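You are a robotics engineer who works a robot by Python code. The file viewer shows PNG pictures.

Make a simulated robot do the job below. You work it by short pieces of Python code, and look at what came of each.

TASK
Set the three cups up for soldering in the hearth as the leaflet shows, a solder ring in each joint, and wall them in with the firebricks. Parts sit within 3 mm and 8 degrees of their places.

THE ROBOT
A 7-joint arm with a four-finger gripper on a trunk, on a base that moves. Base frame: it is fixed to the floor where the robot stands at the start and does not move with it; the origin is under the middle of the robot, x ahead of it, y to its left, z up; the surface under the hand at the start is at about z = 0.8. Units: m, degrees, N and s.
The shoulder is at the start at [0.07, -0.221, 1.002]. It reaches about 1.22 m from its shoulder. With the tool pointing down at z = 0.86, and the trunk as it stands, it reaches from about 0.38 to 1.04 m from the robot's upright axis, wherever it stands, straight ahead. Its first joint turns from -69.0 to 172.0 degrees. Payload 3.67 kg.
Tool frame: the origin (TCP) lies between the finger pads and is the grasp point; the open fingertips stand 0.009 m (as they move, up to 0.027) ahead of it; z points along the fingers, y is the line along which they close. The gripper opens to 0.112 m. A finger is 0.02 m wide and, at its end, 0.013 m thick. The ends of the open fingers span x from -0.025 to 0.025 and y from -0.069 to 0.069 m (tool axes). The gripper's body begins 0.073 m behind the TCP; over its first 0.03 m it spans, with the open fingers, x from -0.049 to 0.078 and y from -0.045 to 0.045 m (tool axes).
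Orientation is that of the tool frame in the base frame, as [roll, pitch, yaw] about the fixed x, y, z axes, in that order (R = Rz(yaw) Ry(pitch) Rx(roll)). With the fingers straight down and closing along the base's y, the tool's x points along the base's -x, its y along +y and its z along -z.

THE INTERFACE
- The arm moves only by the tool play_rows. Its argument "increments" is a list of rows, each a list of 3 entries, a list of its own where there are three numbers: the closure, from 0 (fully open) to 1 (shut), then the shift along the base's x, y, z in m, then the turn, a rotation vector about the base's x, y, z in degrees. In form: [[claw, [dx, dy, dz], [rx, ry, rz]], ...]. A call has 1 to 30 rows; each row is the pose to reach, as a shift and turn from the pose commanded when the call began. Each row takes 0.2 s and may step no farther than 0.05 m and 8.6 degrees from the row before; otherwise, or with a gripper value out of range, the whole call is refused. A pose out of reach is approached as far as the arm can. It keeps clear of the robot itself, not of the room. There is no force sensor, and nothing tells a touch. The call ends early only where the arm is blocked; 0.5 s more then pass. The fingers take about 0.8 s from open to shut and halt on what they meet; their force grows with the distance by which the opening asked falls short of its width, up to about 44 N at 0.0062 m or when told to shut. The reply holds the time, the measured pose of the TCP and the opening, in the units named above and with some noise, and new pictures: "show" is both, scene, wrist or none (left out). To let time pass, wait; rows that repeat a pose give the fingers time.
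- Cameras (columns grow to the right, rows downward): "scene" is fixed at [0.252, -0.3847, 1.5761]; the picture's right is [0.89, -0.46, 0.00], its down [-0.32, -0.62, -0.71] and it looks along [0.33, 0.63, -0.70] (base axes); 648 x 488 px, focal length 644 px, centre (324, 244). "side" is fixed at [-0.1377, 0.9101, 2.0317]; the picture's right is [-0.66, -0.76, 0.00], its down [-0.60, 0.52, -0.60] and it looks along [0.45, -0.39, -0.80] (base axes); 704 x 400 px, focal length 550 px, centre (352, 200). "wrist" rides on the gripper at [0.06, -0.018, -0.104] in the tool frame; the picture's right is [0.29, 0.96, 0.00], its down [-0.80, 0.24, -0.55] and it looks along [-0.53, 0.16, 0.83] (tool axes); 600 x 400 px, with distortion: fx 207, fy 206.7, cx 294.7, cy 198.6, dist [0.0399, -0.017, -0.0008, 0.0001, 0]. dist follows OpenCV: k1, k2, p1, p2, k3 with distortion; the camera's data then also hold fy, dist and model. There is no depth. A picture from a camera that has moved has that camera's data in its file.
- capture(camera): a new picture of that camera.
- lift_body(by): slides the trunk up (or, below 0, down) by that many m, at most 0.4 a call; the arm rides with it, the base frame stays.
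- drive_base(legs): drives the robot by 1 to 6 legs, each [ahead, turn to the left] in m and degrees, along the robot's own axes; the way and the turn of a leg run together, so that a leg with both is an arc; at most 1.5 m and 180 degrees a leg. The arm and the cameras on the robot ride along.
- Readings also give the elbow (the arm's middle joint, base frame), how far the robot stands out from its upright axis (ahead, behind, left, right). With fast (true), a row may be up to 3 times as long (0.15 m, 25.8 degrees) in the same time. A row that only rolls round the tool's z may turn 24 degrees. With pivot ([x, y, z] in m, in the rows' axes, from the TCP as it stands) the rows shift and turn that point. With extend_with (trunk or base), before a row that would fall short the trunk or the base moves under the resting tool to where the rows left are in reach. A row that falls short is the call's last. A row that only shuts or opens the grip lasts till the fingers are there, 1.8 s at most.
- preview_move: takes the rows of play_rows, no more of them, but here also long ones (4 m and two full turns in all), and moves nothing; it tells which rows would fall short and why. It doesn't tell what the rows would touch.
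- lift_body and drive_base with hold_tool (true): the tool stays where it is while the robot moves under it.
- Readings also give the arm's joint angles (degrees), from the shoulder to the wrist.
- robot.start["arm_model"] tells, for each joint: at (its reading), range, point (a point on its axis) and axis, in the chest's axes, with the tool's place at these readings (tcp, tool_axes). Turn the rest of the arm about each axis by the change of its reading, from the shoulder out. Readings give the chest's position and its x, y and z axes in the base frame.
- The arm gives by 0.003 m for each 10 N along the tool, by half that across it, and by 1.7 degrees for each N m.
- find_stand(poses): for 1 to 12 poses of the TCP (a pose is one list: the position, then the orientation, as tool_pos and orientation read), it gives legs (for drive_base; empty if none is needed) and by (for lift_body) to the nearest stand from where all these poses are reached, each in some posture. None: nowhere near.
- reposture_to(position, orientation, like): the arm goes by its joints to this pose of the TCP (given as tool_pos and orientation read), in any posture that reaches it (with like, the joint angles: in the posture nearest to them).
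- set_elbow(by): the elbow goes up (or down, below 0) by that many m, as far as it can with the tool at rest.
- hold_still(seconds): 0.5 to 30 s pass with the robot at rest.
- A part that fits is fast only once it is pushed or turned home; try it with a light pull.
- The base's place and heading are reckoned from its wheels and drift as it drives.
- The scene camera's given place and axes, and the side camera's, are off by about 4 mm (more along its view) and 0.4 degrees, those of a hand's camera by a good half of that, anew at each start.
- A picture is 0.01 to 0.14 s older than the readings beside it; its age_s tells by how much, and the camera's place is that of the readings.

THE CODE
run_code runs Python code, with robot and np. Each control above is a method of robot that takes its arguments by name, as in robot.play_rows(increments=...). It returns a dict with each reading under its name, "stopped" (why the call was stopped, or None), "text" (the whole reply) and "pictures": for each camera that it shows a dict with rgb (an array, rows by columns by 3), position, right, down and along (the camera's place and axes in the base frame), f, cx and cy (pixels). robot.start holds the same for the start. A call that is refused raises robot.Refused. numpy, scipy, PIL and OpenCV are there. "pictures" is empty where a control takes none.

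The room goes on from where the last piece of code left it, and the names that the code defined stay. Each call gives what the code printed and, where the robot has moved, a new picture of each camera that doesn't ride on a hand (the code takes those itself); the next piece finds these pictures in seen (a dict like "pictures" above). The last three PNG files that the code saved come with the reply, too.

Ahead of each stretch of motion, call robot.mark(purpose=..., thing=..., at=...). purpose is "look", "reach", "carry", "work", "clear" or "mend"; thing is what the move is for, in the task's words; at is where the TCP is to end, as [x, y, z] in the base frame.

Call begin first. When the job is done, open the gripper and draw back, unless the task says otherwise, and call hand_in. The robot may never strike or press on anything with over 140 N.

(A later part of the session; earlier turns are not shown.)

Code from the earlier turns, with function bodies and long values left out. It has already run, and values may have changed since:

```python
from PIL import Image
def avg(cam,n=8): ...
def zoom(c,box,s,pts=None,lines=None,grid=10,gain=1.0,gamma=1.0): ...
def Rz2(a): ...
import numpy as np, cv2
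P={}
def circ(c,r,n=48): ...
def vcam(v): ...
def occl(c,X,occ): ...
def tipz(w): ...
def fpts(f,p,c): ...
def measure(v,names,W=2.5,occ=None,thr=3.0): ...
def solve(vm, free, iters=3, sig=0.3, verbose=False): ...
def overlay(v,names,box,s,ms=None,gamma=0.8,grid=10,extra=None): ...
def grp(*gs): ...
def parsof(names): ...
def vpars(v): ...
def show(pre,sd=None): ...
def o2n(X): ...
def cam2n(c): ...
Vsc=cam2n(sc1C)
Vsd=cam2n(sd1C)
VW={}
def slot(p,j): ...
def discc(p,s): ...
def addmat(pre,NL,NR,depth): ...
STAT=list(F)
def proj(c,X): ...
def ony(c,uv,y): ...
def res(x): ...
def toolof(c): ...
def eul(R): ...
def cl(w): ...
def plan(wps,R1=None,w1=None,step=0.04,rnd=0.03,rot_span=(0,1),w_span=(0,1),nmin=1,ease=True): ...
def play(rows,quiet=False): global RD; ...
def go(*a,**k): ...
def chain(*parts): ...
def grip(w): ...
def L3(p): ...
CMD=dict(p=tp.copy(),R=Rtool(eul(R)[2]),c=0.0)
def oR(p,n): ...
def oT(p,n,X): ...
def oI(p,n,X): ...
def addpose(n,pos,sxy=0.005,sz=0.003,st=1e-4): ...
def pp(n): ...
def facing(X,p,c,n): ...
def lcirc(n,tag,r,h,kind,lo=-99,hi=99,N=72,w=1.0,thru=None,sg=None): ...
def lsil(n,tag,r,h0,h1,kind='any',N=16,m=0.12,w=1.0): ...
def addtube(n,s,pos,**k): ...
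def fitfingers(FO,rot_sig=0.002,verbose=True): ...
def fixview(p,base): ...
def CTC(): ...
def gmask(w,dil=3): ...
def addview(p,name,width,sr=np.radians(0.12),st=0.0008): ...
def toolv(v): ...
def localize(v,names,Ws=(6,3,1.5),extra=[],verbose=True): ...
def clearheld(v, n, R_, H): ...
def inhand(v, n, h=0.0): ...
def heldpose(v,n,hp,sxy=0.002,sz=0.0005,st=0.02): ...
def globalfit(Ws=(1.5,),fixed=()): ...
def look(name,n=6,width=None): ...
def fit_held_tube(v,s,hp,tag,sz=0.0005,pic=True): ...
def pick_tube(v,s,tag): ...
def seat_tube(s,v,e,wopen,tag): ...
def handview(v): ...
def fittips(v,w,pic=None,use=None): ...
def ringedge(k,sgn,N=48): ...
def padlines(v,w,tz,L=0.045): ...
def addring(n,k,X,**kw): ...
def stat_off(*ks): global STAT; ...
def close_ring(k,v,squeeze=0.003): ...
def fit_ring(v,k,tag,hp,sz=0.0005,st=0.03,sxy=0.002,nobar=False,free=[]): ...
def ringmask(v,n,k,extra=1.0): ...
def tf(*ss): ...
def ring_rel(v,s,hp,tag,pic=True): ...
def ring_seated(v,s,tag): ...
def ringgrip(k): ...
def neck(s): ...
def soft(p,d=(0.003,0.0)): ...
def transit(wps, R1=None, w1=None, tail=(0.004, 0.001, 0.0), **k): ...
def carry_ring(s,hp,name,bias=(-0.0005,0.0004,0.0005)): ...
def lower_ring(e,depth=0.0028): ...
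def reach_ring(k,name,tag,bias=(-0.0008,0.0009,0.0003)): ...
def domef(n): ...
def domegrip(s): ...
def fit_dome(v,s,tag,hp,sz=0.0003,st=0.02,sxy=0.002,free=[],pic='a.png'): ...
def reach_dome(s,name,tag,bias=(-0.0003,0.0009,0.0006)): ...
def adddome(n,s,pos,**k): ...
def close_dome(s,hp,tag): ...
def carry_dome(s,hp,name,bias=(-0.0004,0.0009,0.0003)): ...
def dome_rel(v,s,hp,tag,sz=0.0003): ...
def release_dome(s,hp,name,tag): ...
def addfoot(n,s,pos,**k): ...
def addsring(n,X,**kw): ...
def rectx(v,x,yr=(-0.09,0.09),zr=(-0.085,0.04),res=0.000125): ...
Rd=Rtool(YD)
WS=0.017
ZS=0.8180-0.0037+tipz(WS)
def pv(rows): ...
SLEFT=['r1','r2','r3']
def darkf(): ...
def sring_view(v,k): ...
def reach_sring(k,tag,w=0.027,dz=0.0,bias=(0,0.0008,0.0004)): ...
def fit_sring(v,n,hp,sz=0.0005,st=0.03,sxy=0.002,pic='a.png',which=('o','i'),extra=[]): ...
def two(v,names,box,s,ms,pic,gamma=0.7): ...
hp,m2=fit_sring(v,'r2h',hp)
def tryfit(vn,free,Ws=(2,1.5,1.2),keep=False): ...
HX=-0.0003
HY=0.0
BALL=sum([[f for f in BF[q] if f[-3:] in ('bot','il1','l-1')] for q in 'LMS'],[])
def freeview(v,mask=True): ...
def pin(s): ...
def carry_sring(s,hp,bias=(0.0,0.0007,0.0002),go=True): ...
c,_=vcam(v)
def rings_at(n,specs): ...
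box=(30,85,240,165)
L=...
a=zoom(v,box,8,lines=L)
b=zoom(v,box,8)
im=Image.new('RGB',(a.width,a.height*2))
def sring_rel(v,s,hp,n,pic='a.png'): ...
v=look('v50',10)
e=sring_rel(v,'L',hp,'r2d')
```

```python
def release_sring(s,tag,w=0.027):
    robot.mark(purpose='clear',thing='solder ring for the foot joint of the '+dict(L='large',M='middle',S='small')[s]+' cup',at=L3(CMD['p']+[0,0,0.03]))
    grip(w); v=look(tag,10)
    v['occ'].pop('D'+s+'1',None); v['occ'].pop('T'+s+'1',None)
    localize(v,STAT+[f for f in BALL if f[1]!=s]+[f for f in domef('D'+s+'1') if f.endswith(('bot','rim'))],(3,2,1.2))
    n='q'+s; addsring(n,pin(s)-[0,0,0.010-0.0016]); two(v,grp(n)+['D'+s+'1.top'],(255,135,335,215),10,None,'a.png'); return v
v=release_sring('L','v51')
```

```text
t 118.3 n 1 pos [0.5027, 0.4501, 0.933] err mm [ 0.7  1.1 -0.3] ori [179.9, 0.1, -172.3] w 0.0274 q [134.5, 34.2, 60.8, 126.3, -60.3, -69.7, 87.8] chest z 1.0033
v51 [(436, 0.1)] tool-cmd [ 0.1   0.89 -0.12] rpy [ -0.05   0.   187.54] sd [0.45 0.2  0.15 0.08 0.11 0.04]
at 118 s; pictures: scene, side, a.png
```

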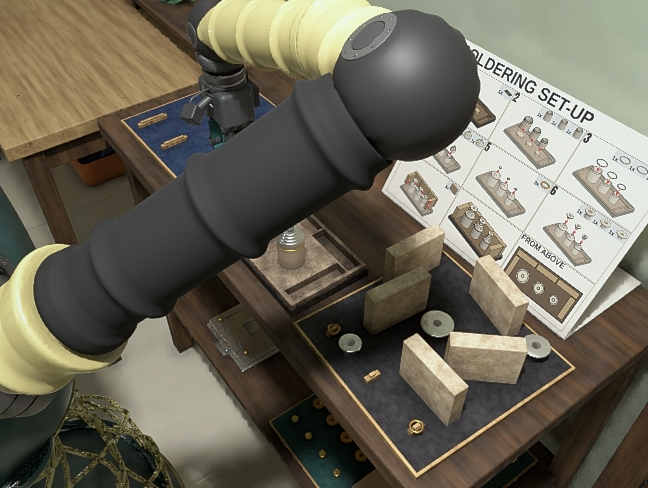

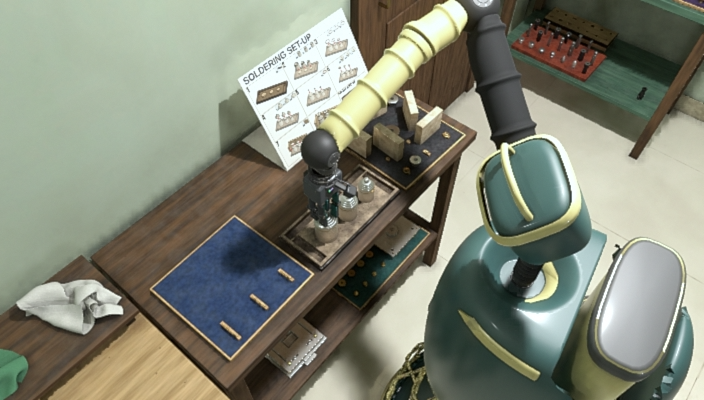

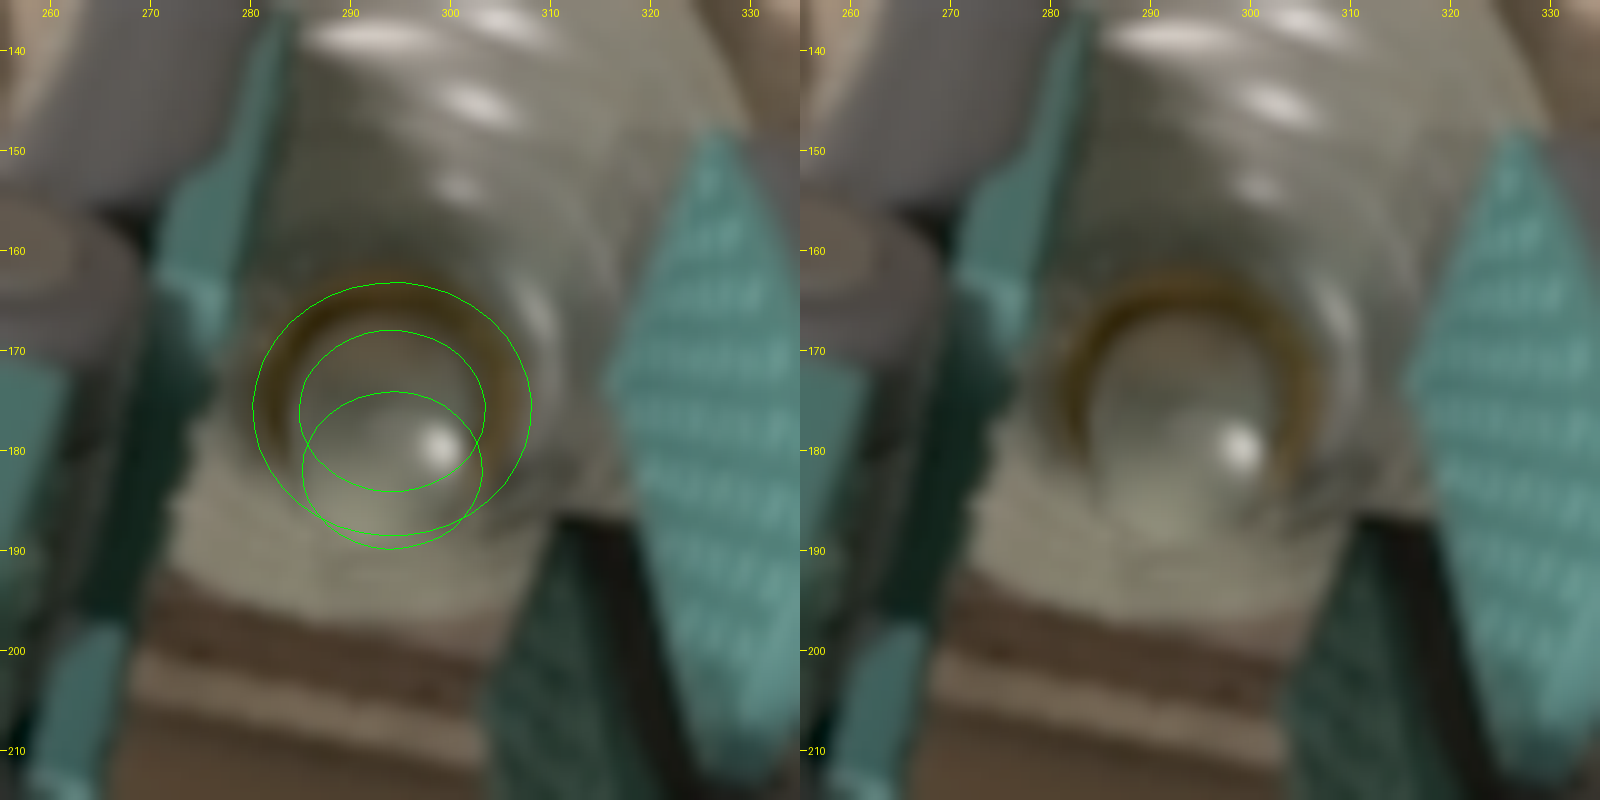

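```python
def sring_rows(k,w=0.027,dz=0.0,bias=(0,0.0008,0.0002)):
    tgt=np.array([P[k+'e_x'],P[k+'e_y'],ZS+dz])-Rd.apply([HX,HY,0])-bias; p0=CMD['p'].copy(); zc=max(0.955,p0[2]+0.03)
    return tgt,transit([[p0[0],p0[1],zc],[tgt[0],tgt[1],0.955],tgt],Rd,w,rnd=0.025,w_span=(0.22,0.6))
tgt,rows=sring_rows('r3'); print(len(rows),pv(rows))
for c_,p_,R_ in rows: print(round(c_,3),p_.round(4))
print(robot.start['arm_model'])
```

```text
25 every row is in reach
0.759 [0.502  0.449  0.9362]
0.759 [0.502  0.4489 0.9446]
0.759 [0.5026 0.4436 0.9573]
0.759 [0.5043 0.4253 0.9629]
0.759 [0.5068 0.4    0.9625]
0.759 [0.5098 0.3692 0.962 ]
0.759 [0.5133 0.3328 0.9614]
0.759 [0.5171 0.2941 0.9608]
0.759 [0.5209 0.2554 0.9601]
0.759 [0.5246 0.2167 0.9595]
0.759 [0.5284 0.1781 0.9589]
0.759 [0.5322 0.1394 0.9582]
0.759 [0.5359 0.1007 0.9576]
0.759 [0.5397 0.062  0.9569]
0.759 [0.5435 0.0233 0.9563]
0.759 [ 0.5472 -0.0153  0.9556]
0.759 [ 0.5505 -0.0495  0.9474]
0.759 [ 0.551  -0.0545  0.9175]
0.759 [ 0.551  -0.0545  0.8922]
0.759 [ 0.551  -0.0545  0.8724]
0.759 [ 0.551  -0.0545  0.8584]
0.759 [ 0.551  -0.0545  0.8499]
0.759 [ 0.551  -0.0545  0.8471]
0.759 [ 0.551  -0.0545  0.8441]
0.759 [ 0.551  -0.0545  0.8431]
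{'at': [169.6, -0.85, 40.94, 105.4, -6.73, -66.29, 43.25], 'range': [[-66.0, 170.0], [-23.0, 147.0], [-147.0, 147.0], [2.0, 144.0], [-164.0, 164.0], [-115.0, 115.0], [-172.0, 172.0]], 'point': [[0.0699, -0.136, 0.0001], [0.0699, -0.2213, 0.0001], [0.098, -0.219, 0.1535], [0.1908, -0.1896, 0.5062], [0.3068, -0.0863, 0.4777], [0.5244, 0.1186, 0.3465], [0.5244, 0.1186, 0.2915]], 'axis': [[0.0, -1.0, 0.0001], [0.9836, 0.0, -0.1805], [0.1805, 0.0149, 0.9835], [-0.6465, 0.7553, 0.1071], [0.6667, 0.6277, -0.402], [0.6855, -0.728, 0.0001], [0.0002, 0.0, -1.0]], 'slides': [False, False, False, False, False, False, False], 'tcp': [0.5244, 0.1186, 0.125], 'tool_axes': [[-1.0, -0.0005, -0.0002], [-0.0005, 1.0, 0.0], [0.0002, 0.0, -1.0]]}
at 118 s; pictures: scene, side
```

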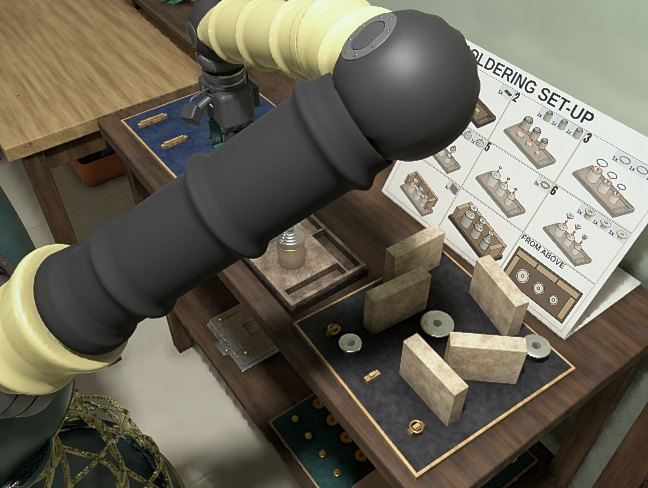

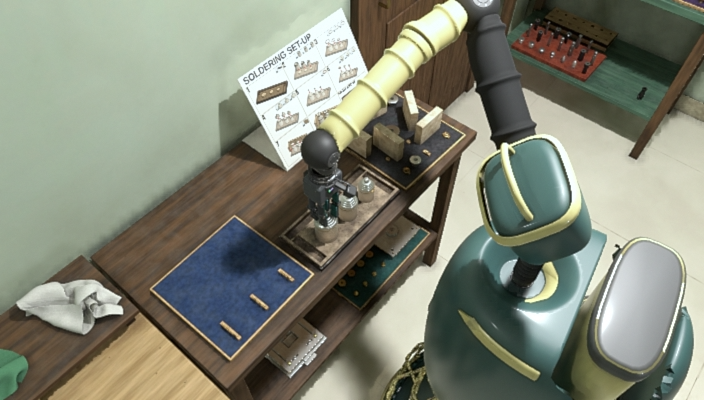

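```python
def reach_sring(k,tag,w=0.027,dz=0.0,bias=(0,0.0008,0.0002)):
    tgt=np.array([P[k+'e_x'],P[k+'e_y'],ZS+dz])-Rd.apply([HX,HY,0])-bias; p0=CMD['p'].copy(); zc=max(0.955,p0[2]+0.036)
    robot.mark(purpose='reach',thing='solder ring for a foot joint',at=L3(tgt-[0,0,dz]))
    rows=transit([[p0[0],p0[1],zc],[tgt[0],tgt[1],0.955],tgt],Rd,w,rnd=0.025,w_span=(0.22,0.6)); play(rows)
    v=look(tag,10); return v,sring_view(v,k)
v,h=reach_sring('r3','v52')
```

```text
t 124.4 n 25 pos [0.5506, -0.0544, 0.8425] err mm [-0.4  0.1 -0.6] ori [179.9, 0.1, -172.3] w 0.0274 q [131.2, 105.0, 63.9, 131.2, -88.2, -106.9, 39.4] chest z 1.0019
v52 [(385, 0.17)] tool-cmd [-1.14  0.95 -0.22] rpy [  0.     0.03 187.5 ] sd [0.67 0.55 0.34 0.12 0.09 0.1 ]
r3e [(35, 0.17)] at 0.5512688242878125 -0.05331990293478225 in hand [-1.39  0.06 24.88]
at 124 s; pictures: scene, side, a.png, b.png
```

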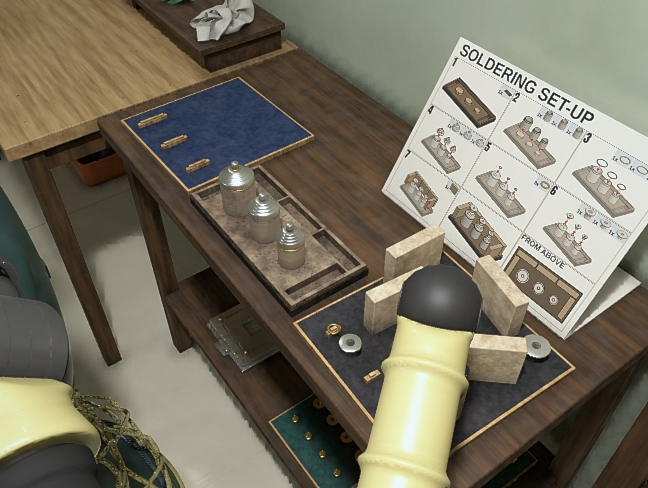

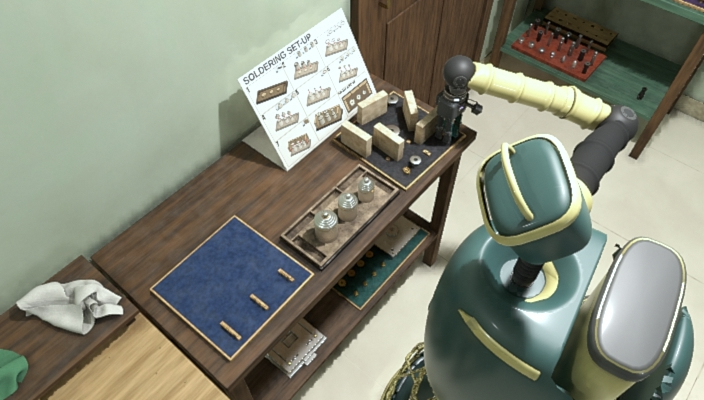

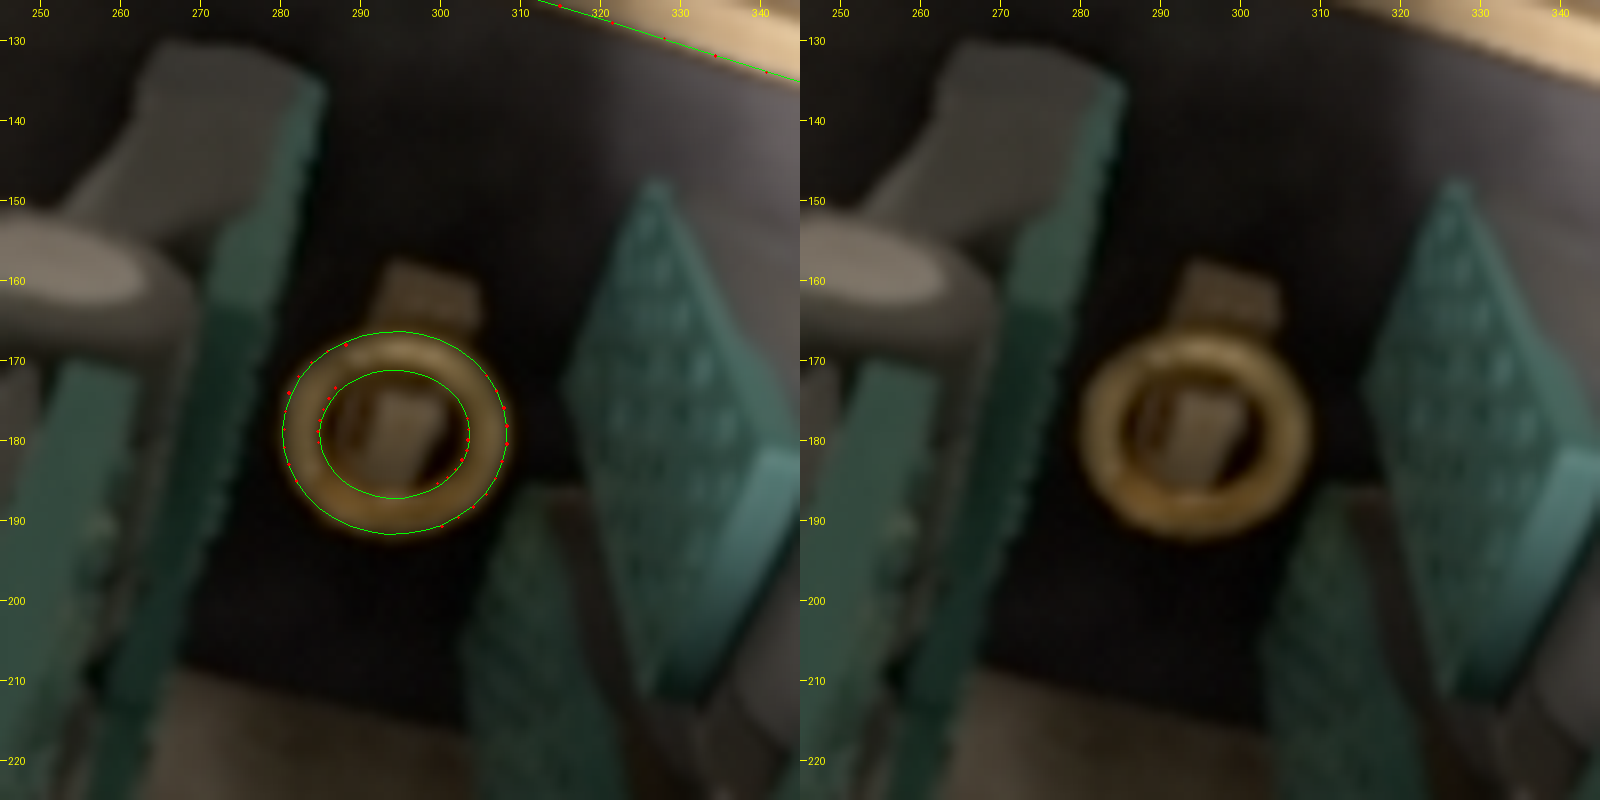

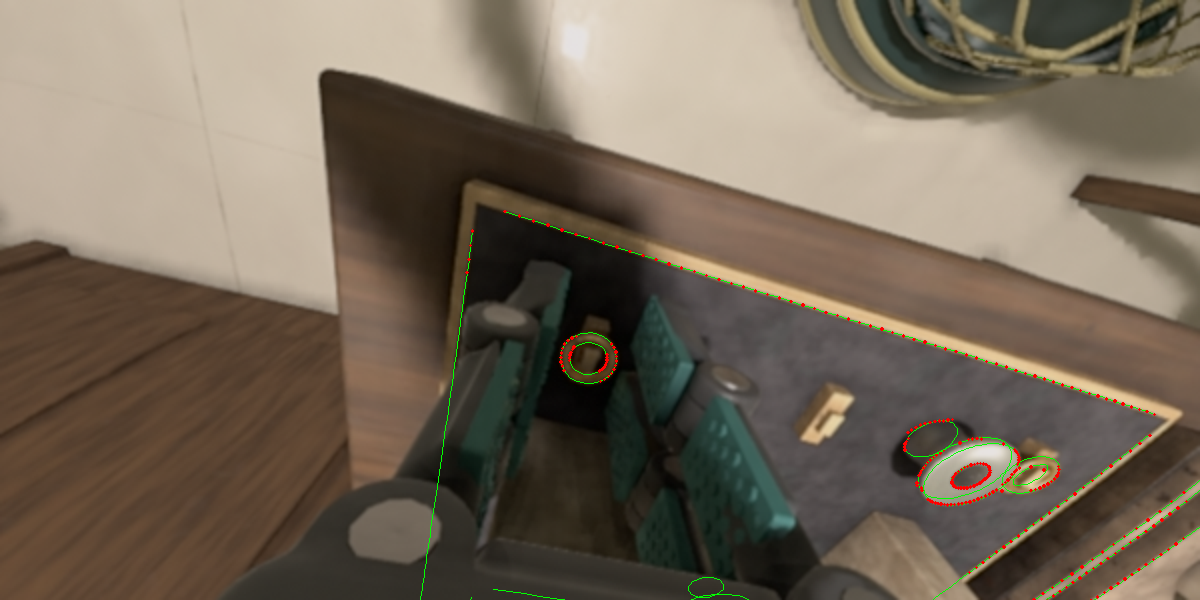

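```python
def close_sring(k,h,tag):
    d=CMD['R'].apply([h[0]-HX,h[1]-HY,0]); d[2]=0; b=CMD['p']+d
    rows=[(CMD['c'],b,CMD['R'])] if np.linalg.norm(d)>0.0006 else []
    if not rows: b=CMD['p']
    play(rows+[(cl(WS-0.003),b,CMD['R'])]); SLEFT.remove(k)
    v=look(tag,10); localize(v,darkf(),(3,2,1.5))
    hp,m2=fit_sring(v,k+'h',(np.array([HX,0,h[2]]),np.array([0,0,-1.]))); return hp
hp=close_sring('r3',h,'v53')
```

```text
t 126.2 n 2 pos [0.5526, -0.0557, 0.8424] err mm [ 0.5 -1.4 -0.7] ori [179.8, 0.0, -172.8] w 0.0152 q [131.1, 104.9, 63.9, 130.9, -88.0, -106.8, 39.7] chest z 1.0019
v53 [(394, 0.15)] tool-cmd [-0.86  1.21  0.29] rpy [ -0.18  -0.03 187.5 ] sd [0.66 0.53 0.34 0.11 0.08 0.09]
r3h [(42, 0.29)] in hand [-0.66 -0.06 24.92] [-0.027  0.024 -0.999] at [551.88 -53.   818.47] sd [ 0.24  0.16  0.47 25.96 18.55]
at 126 s; pictures: scene, side, a.png
```

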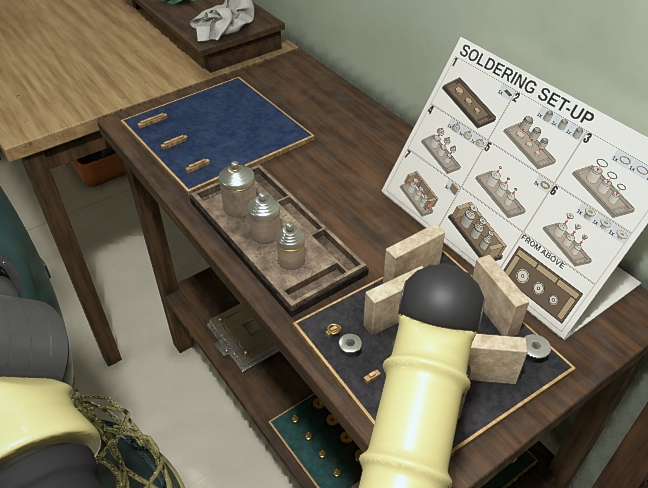

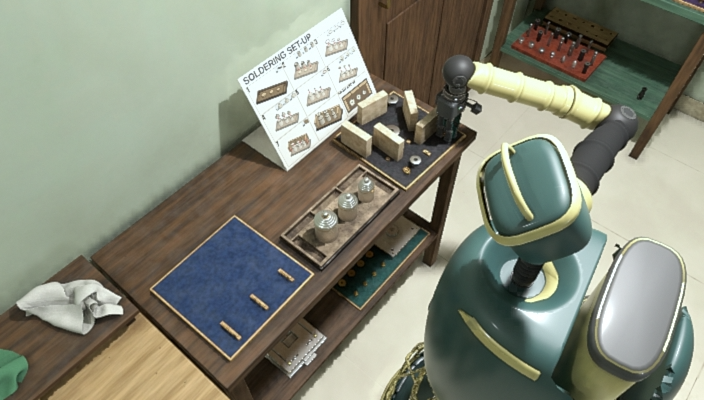

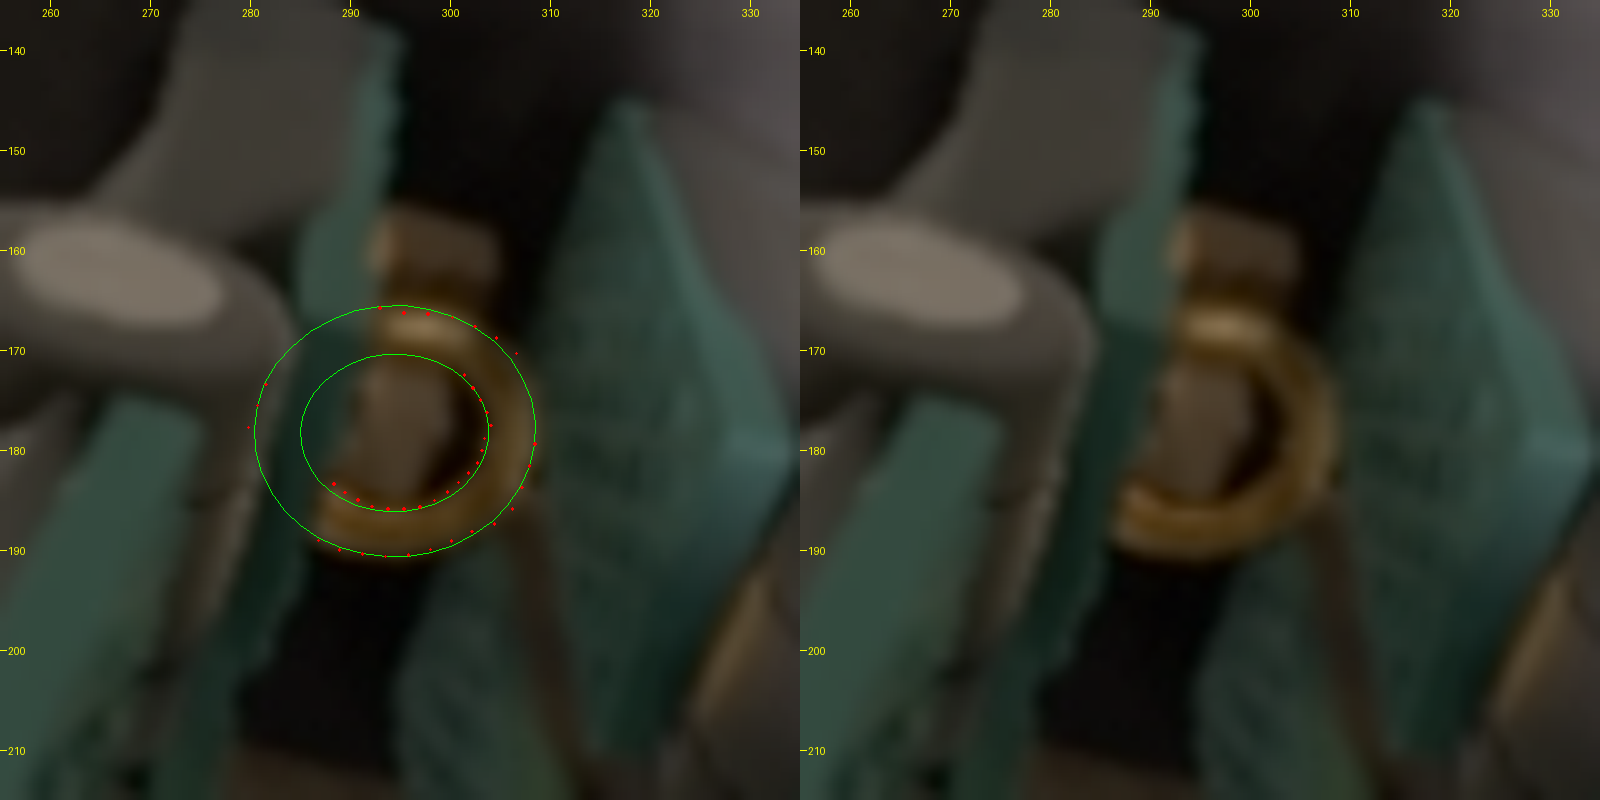

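```python
hp=(np.array([-0.0005,0,0.0248]),np.array([0,0,-1.]))
carry_sring('M',hp,bias=(0.0,0.0006,0.0005))
v=look('v54',10); e=sring_rel(v,'M',hp,'r3c')
overlay(v,STAT+BALL,(0,0,600,300),2,v['ms'],grid=0).save('b.png')
```

```text
22 every row is in reach
t 131.0 n 22 pos [0.5147, 0.3633, 0.9358] err mm [-0.7 -0.1  0.8] ori [-179.9, 0.0, -172.7] w 0.0138 q [126.0, 48.9, 71.1, 130.9, -66.5, -82.4, 87.3] chest z 1.0008
v54 [(421, 0.1)] tool-cmd [-1.46  0.25  1.41] rpy [  0.07  -0.03 187.28] sd [0.37 0.18 0.18 0.08 0.1  0.04]
ring - pin top: by hand [-1.46 -0.38  5.4 ]
at 131 s; pictures: scene, side, a.png, b.png
```

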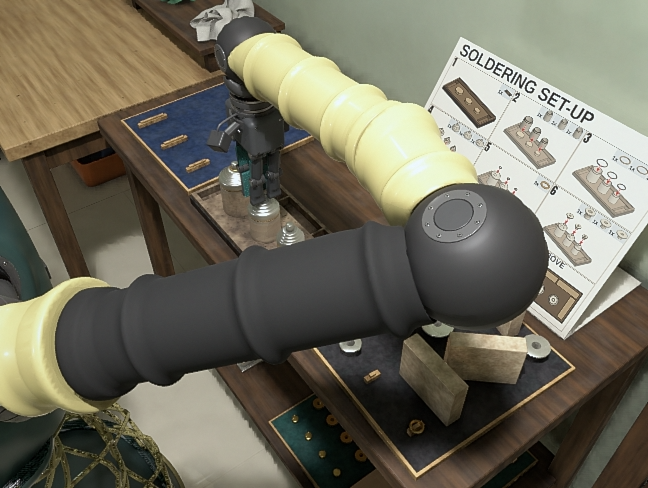

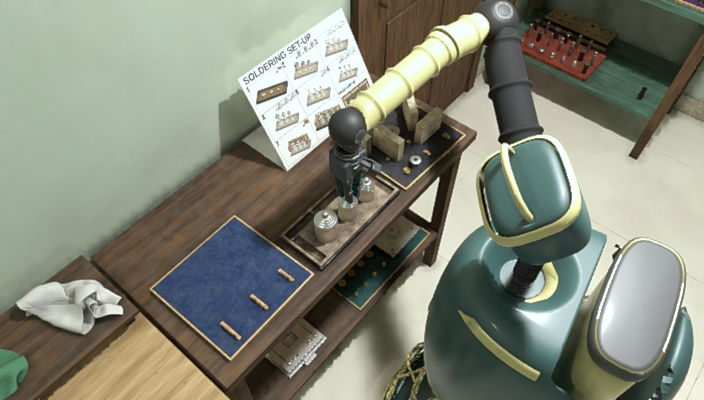

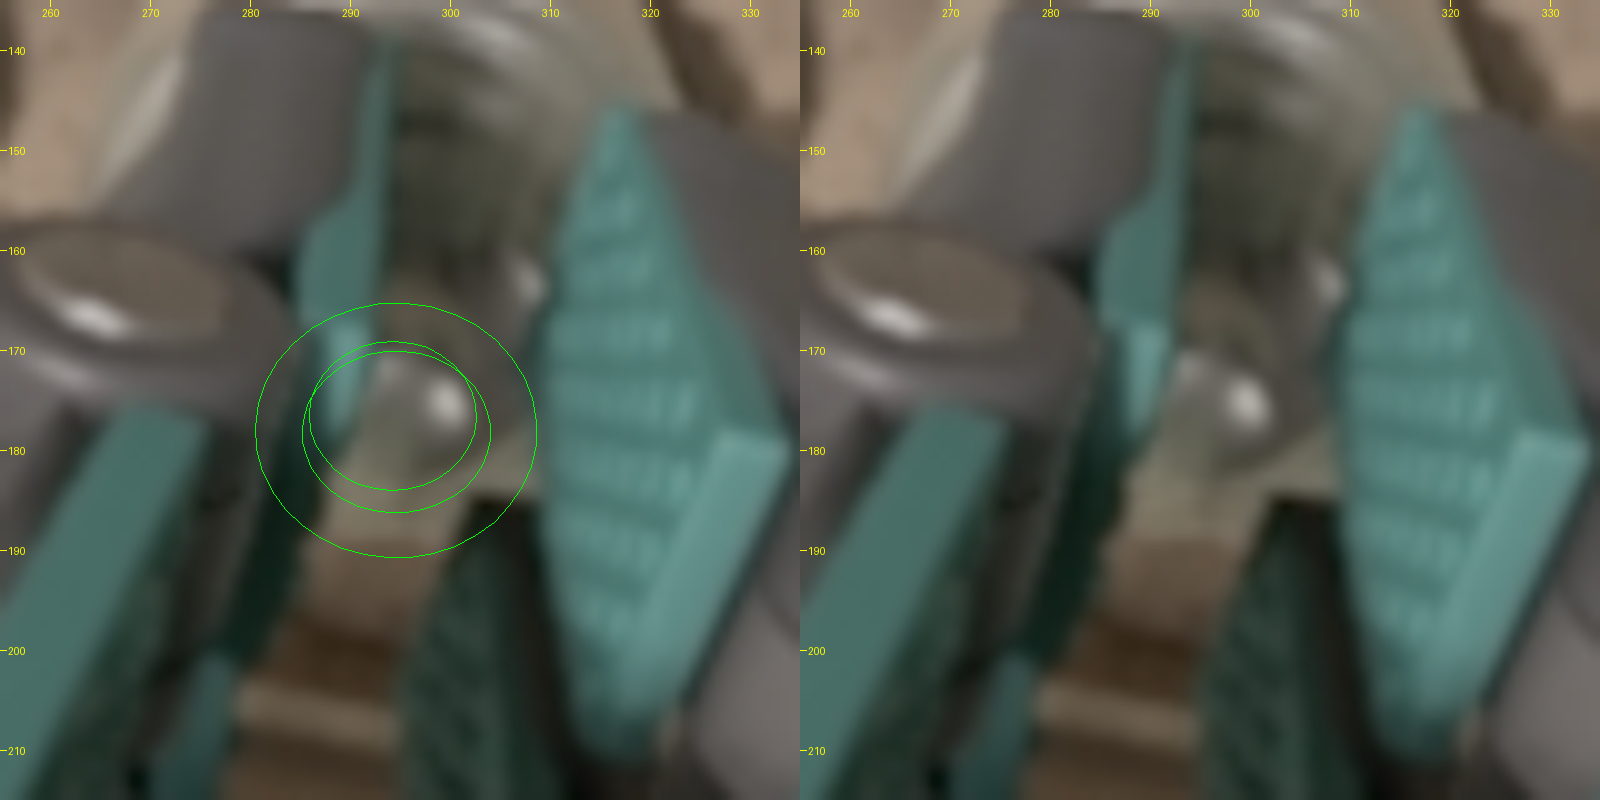

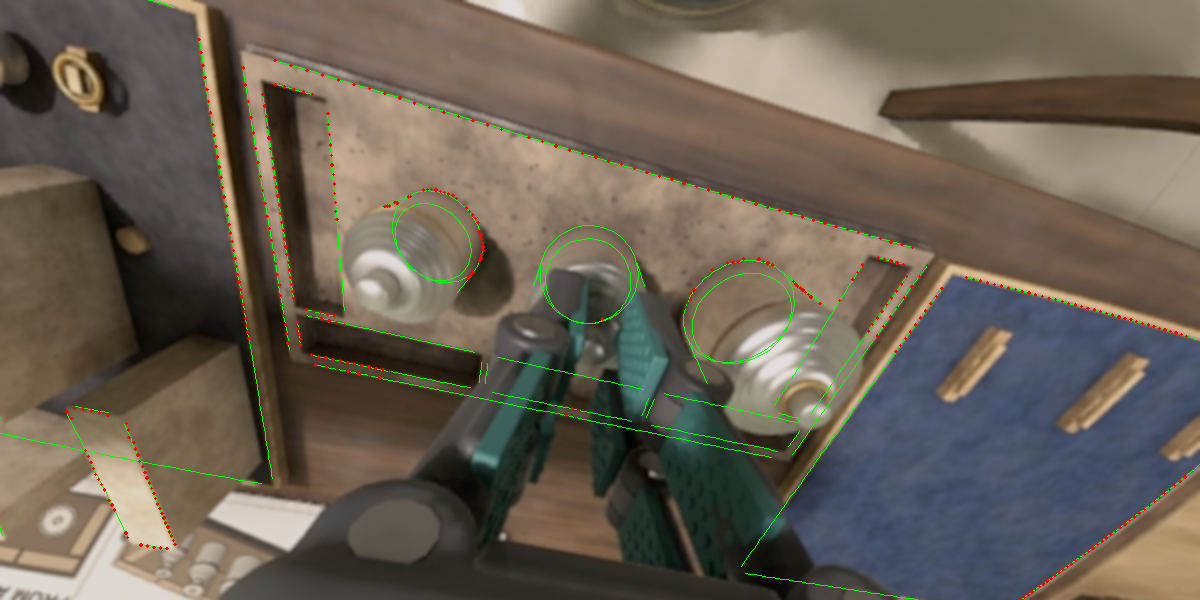

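```python
ps=avg('scene',24); vs2=fixview(ps,Vsc)
a=overlay(vs2,grp('r3e'),(395,408,435,448),20,gamma=0.6); b=zoom(vs2,(395,408,435,448),20,gamma=0.6); c_=zoom(Vsc,(395,408,435,448),20,gamma=0.6)
im=Image.new('RGB',(a.width*3,a.height)); im.paste(a,(0,0)); im.paste(b,(a.width,0)); im.paste(c_,(2*a.width,0)); im.save('a.png')
psd=avg('side',24); vsd2=fixview(psd,Vsd); c,_=vcam(vsd2); u,w_=proj(c,np.array([[P['r3e_x'],P['r3e_y'],P['r3e_z']]]))[0]; box=(int(u)-15,int(w_)-15,int(u)+15,int(w_)+15)
a=overlay(vsd2,grp('r3e'),box,20,gamma=0.6); b=zoom(vsd2,box,20,gamma=0.6); c_=zoom(Vsd,box,20,gamma=0.6)
im=Image.new('RGB',(a.width*3,a.height)); im.paste(a,(0,0)); im.paste(b,(a.width,0)); im.paste(c_,(2*a.width,0)); im.save('b.png')
a=zoom(VW['v52'],(385,180,440,235),14,gamma=0.7); b=zoom(v,(15,10,70,65),14,gamma=0.7)
im=Image.new('RGB',(a.width*2,a.height)); im.paste(a,(0,0)); im.paste(b,(a.width,0)); im.save('c.png')
```

```text
at 131 s; pictures: b.png, c.png
```

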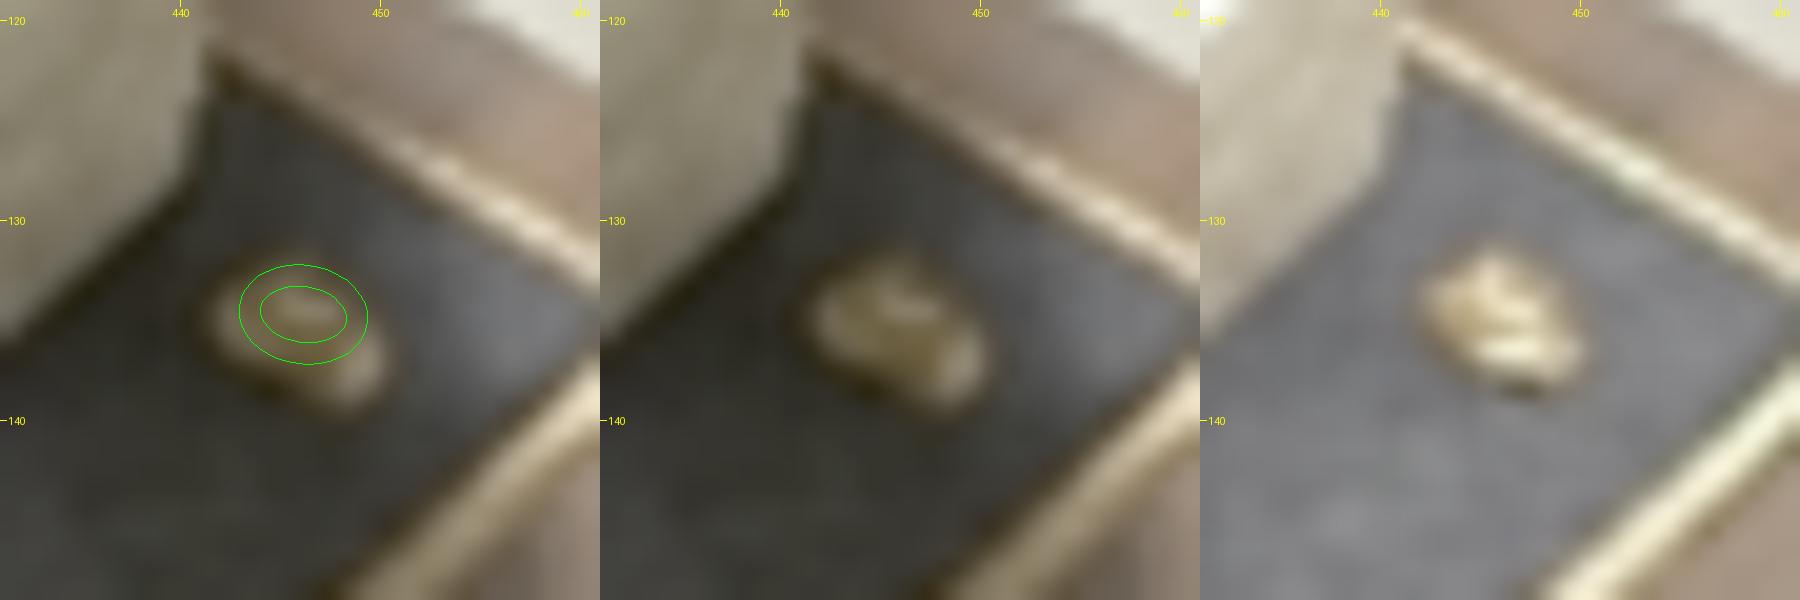

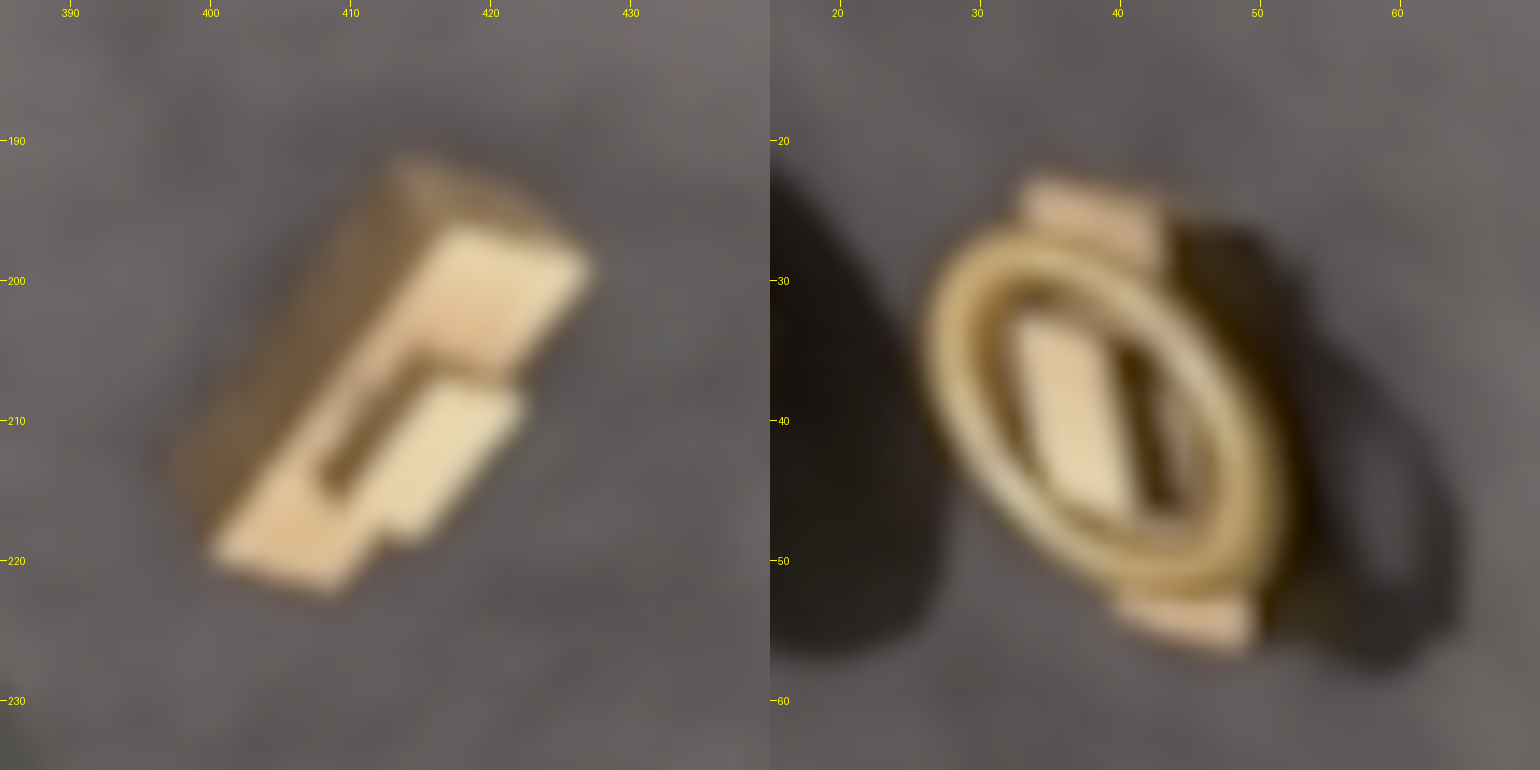

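View /tmp/a.png

```text
The path /tmp/a.png does not exist. Please provide a valid path.
```

```python
a=overlay(vs2,grp('r3e'),(398,411,434,447),16,gamma=0.6); b=zoom(vs2,(398,411,434,447),16,gamma=0.5,gain=1.5); c_=zoom(Vsc,(398,411,434,447),16,gamma=0.6)
im=Image.new('RGB',(a.width*3,a.height)); im.paste(a,(0,0)); im.paste(b,(a.width,0)); im.paste(c_,(2*a.width,0)); im.save('d.png')
import os; print(os.getcwd())
```

```text
/workdir/runs/start0
at 131 s; pictures: d.png
```

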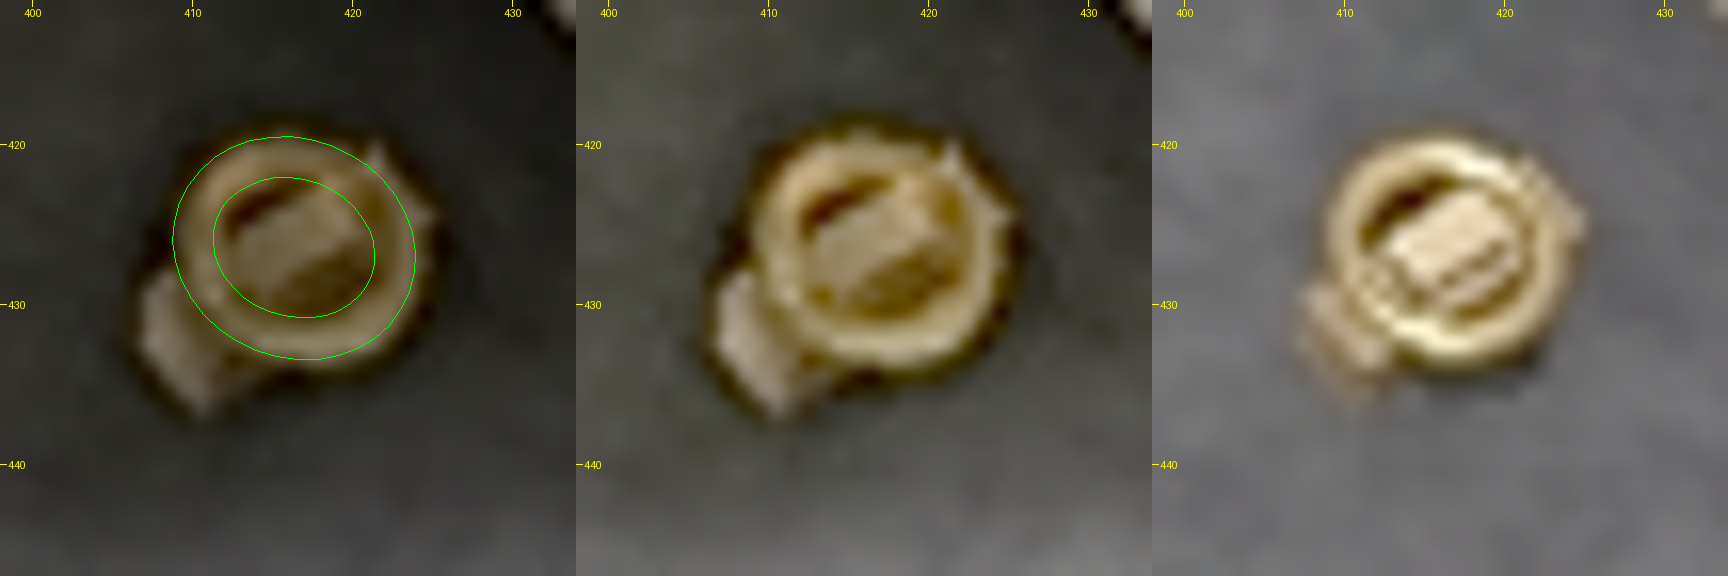

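```python
SLEFT.append('r3'); r3peg=np.array([P['r3e_x'],P['r3e_y']])
def reach_sring(k,tag,w=0.027,dz=0.0,bias=(0,0.0008,0.0002),purpose='reach'):
    tgt=np.array([P[k+'e_x'],P[k+'e_y'],ZS+dz])-Rd.apply([HX,HY,0])-bias; p0=CMD['p'].copy(); zc=max(0.955,p0[2]+0.03)
    robot.mark(purpose=purpose,thing='solder ring for a foot joint',at=L3(tgt-[0,0,dz]))
    rows=transit([[p0[0],p0[1],zc],[tgt[0],tgt[1],0.955],tgt],Rd,w,rnd=0.025,w_span=(0.22,0.6)); print(pv(rows)); play(rows)
    v=look(tag,10); return v,sring_view(v,k)
v,h=reach_sring('r3','v55',dz=-0.0006,bias=(-0.0009,0.001,0.0),purpose='mend')
t,R=toolv(v); print('peg in hand',(R.T@(np.r_[r3peg,0.818]-t)*1000).round(2))
```

```text
every row is in reach
t 135.7 n 22 pos [0.5523, -0.0542, 0.8431] err mm [0.4 0.2 0.4] ori [179.8, 0.0, -172.5] w 0.0264 q [128.2, 104.2, 66.6, 130.8, -87.4, -106.3, 39.6] chest z 0.9997
v55 [(388, 0.15)] tool-cmd [-0.82  0.86  1.26] rpy [ -0.07  -0.1  187.37] sd [0.66 0.54 0.34 0.11 0.09 0.1 ]
r3e [(35, 0.13)] at 0.5516946279609319 -0.0534450249498004 in hand [-0.7  -0.06 25.96]
peg in hand [-0.29  0.12 25.96]
at 136 s; pictures: scene, side, a.png, b.png
```

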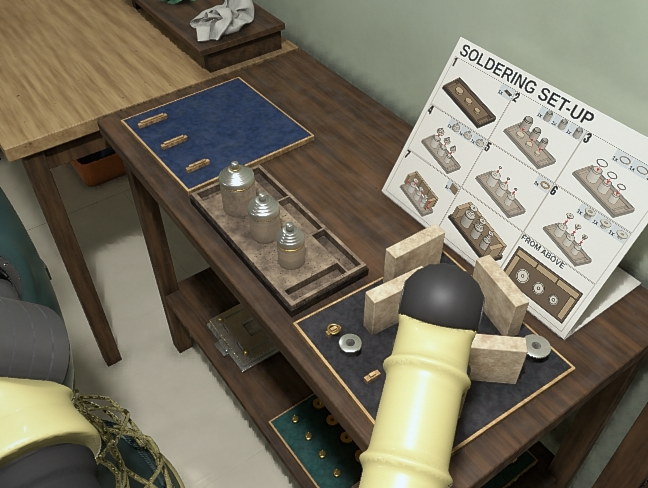

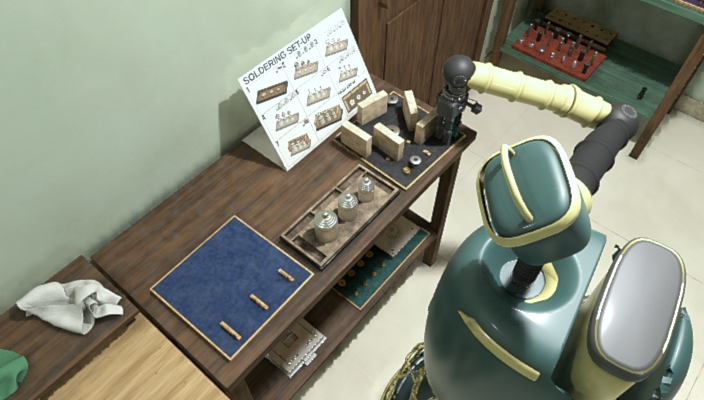

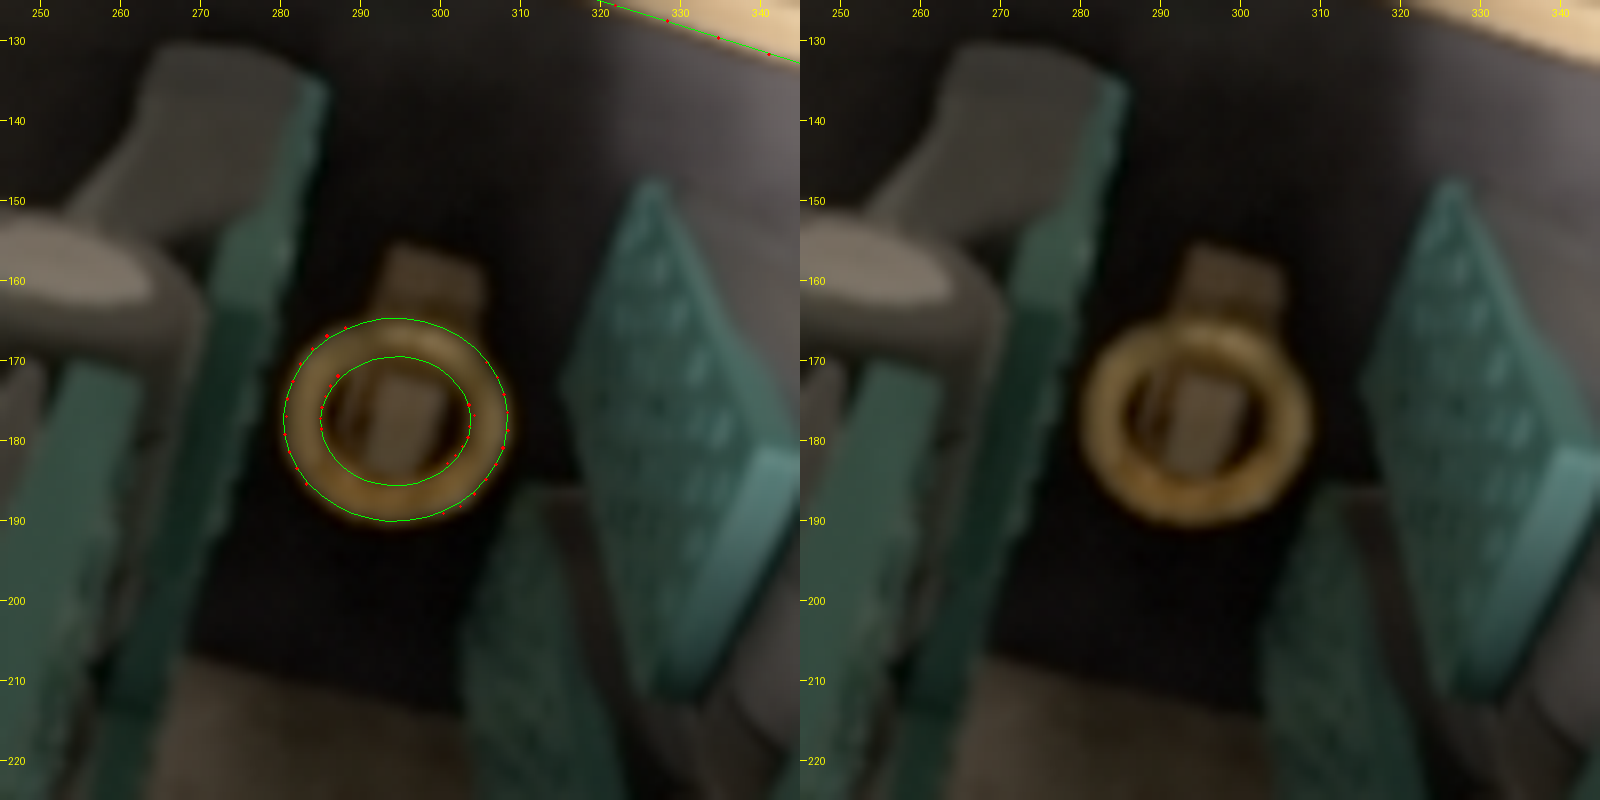

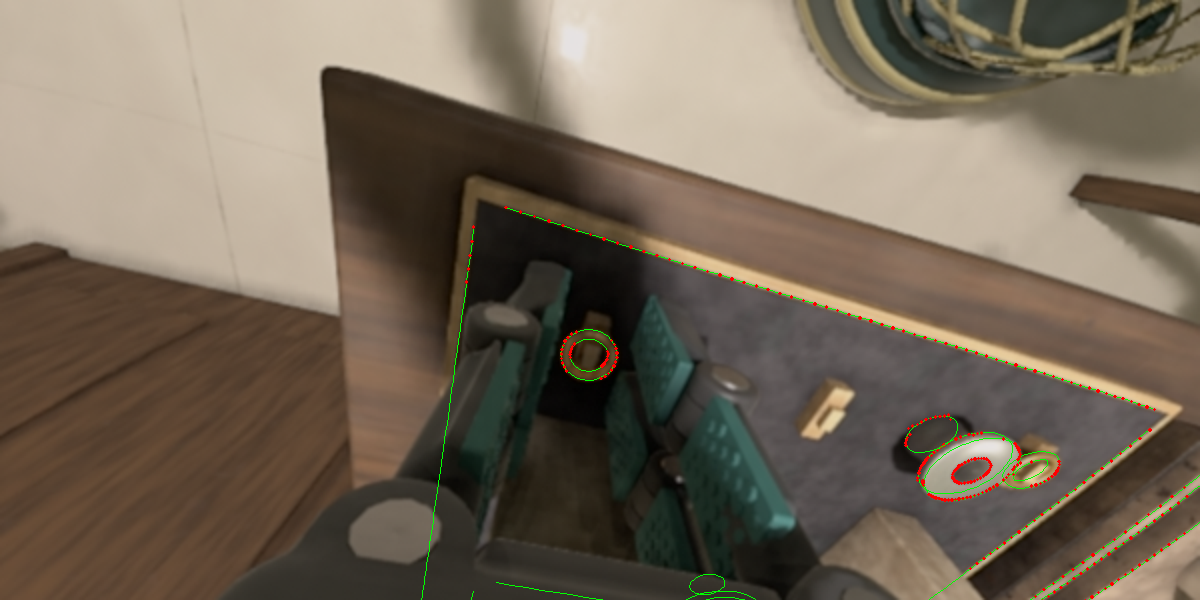

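```python
WQ=0.0115
def close_sring(k,h,tag,hz=0.0245):
    d=CMD['R'].apply([h[0]-HX,h[1]-HY,0]); d[2]=hz-h[2]; b=CMD['p']+d
    rows=[(CMD['c'],b,CMD['R'])] if np.linalg.norm(d)>0.0006 else []
    if not rows: b=CMD['p']
    play(rows+[(cl(WQ),b,CMD['R'])]); SLEFT.remove(k)
    v=look(tag,10); localize(v,darkf(),(3,2,1.5)); t,R=toolv(v)
    hp,m2=fit_sring(v,k+'h',(np.array([HX,0,t[2]-0.818]),np.array([0,0,-1.]))); return hp
hp=close_sring('r3',np.array([HX,0,h[2]]),'v56')
```

```text
t 136.7 n 2 pos [0.5523, -0.0546, 0.8413] err mm [ 0.4 -0.2  0.1] ori [179.8, -0.1, -172.5] w 0.0155 q [128.1, 104.3, 66.5, 130.8, -87.5, -106.1, 39.5] chest z 0.9997
v56 [(384, 0.15)] tool-cmd [-0.65  0.66  0.87] rpy [ -0.11  -0.13 187.37] sd [0.67 0.54 0.34 0.11 0.08 0.09]
r3h [(45, 0.25)] in hand [-0.14 -0.07 24.03] [-0.012  0.014 -1.   ] at [551.31 -53.7  818.09] sd [ 0.24  0.16  0.47 26.12 20.48]
at 137 s; pictures: scene, side, a.png
```

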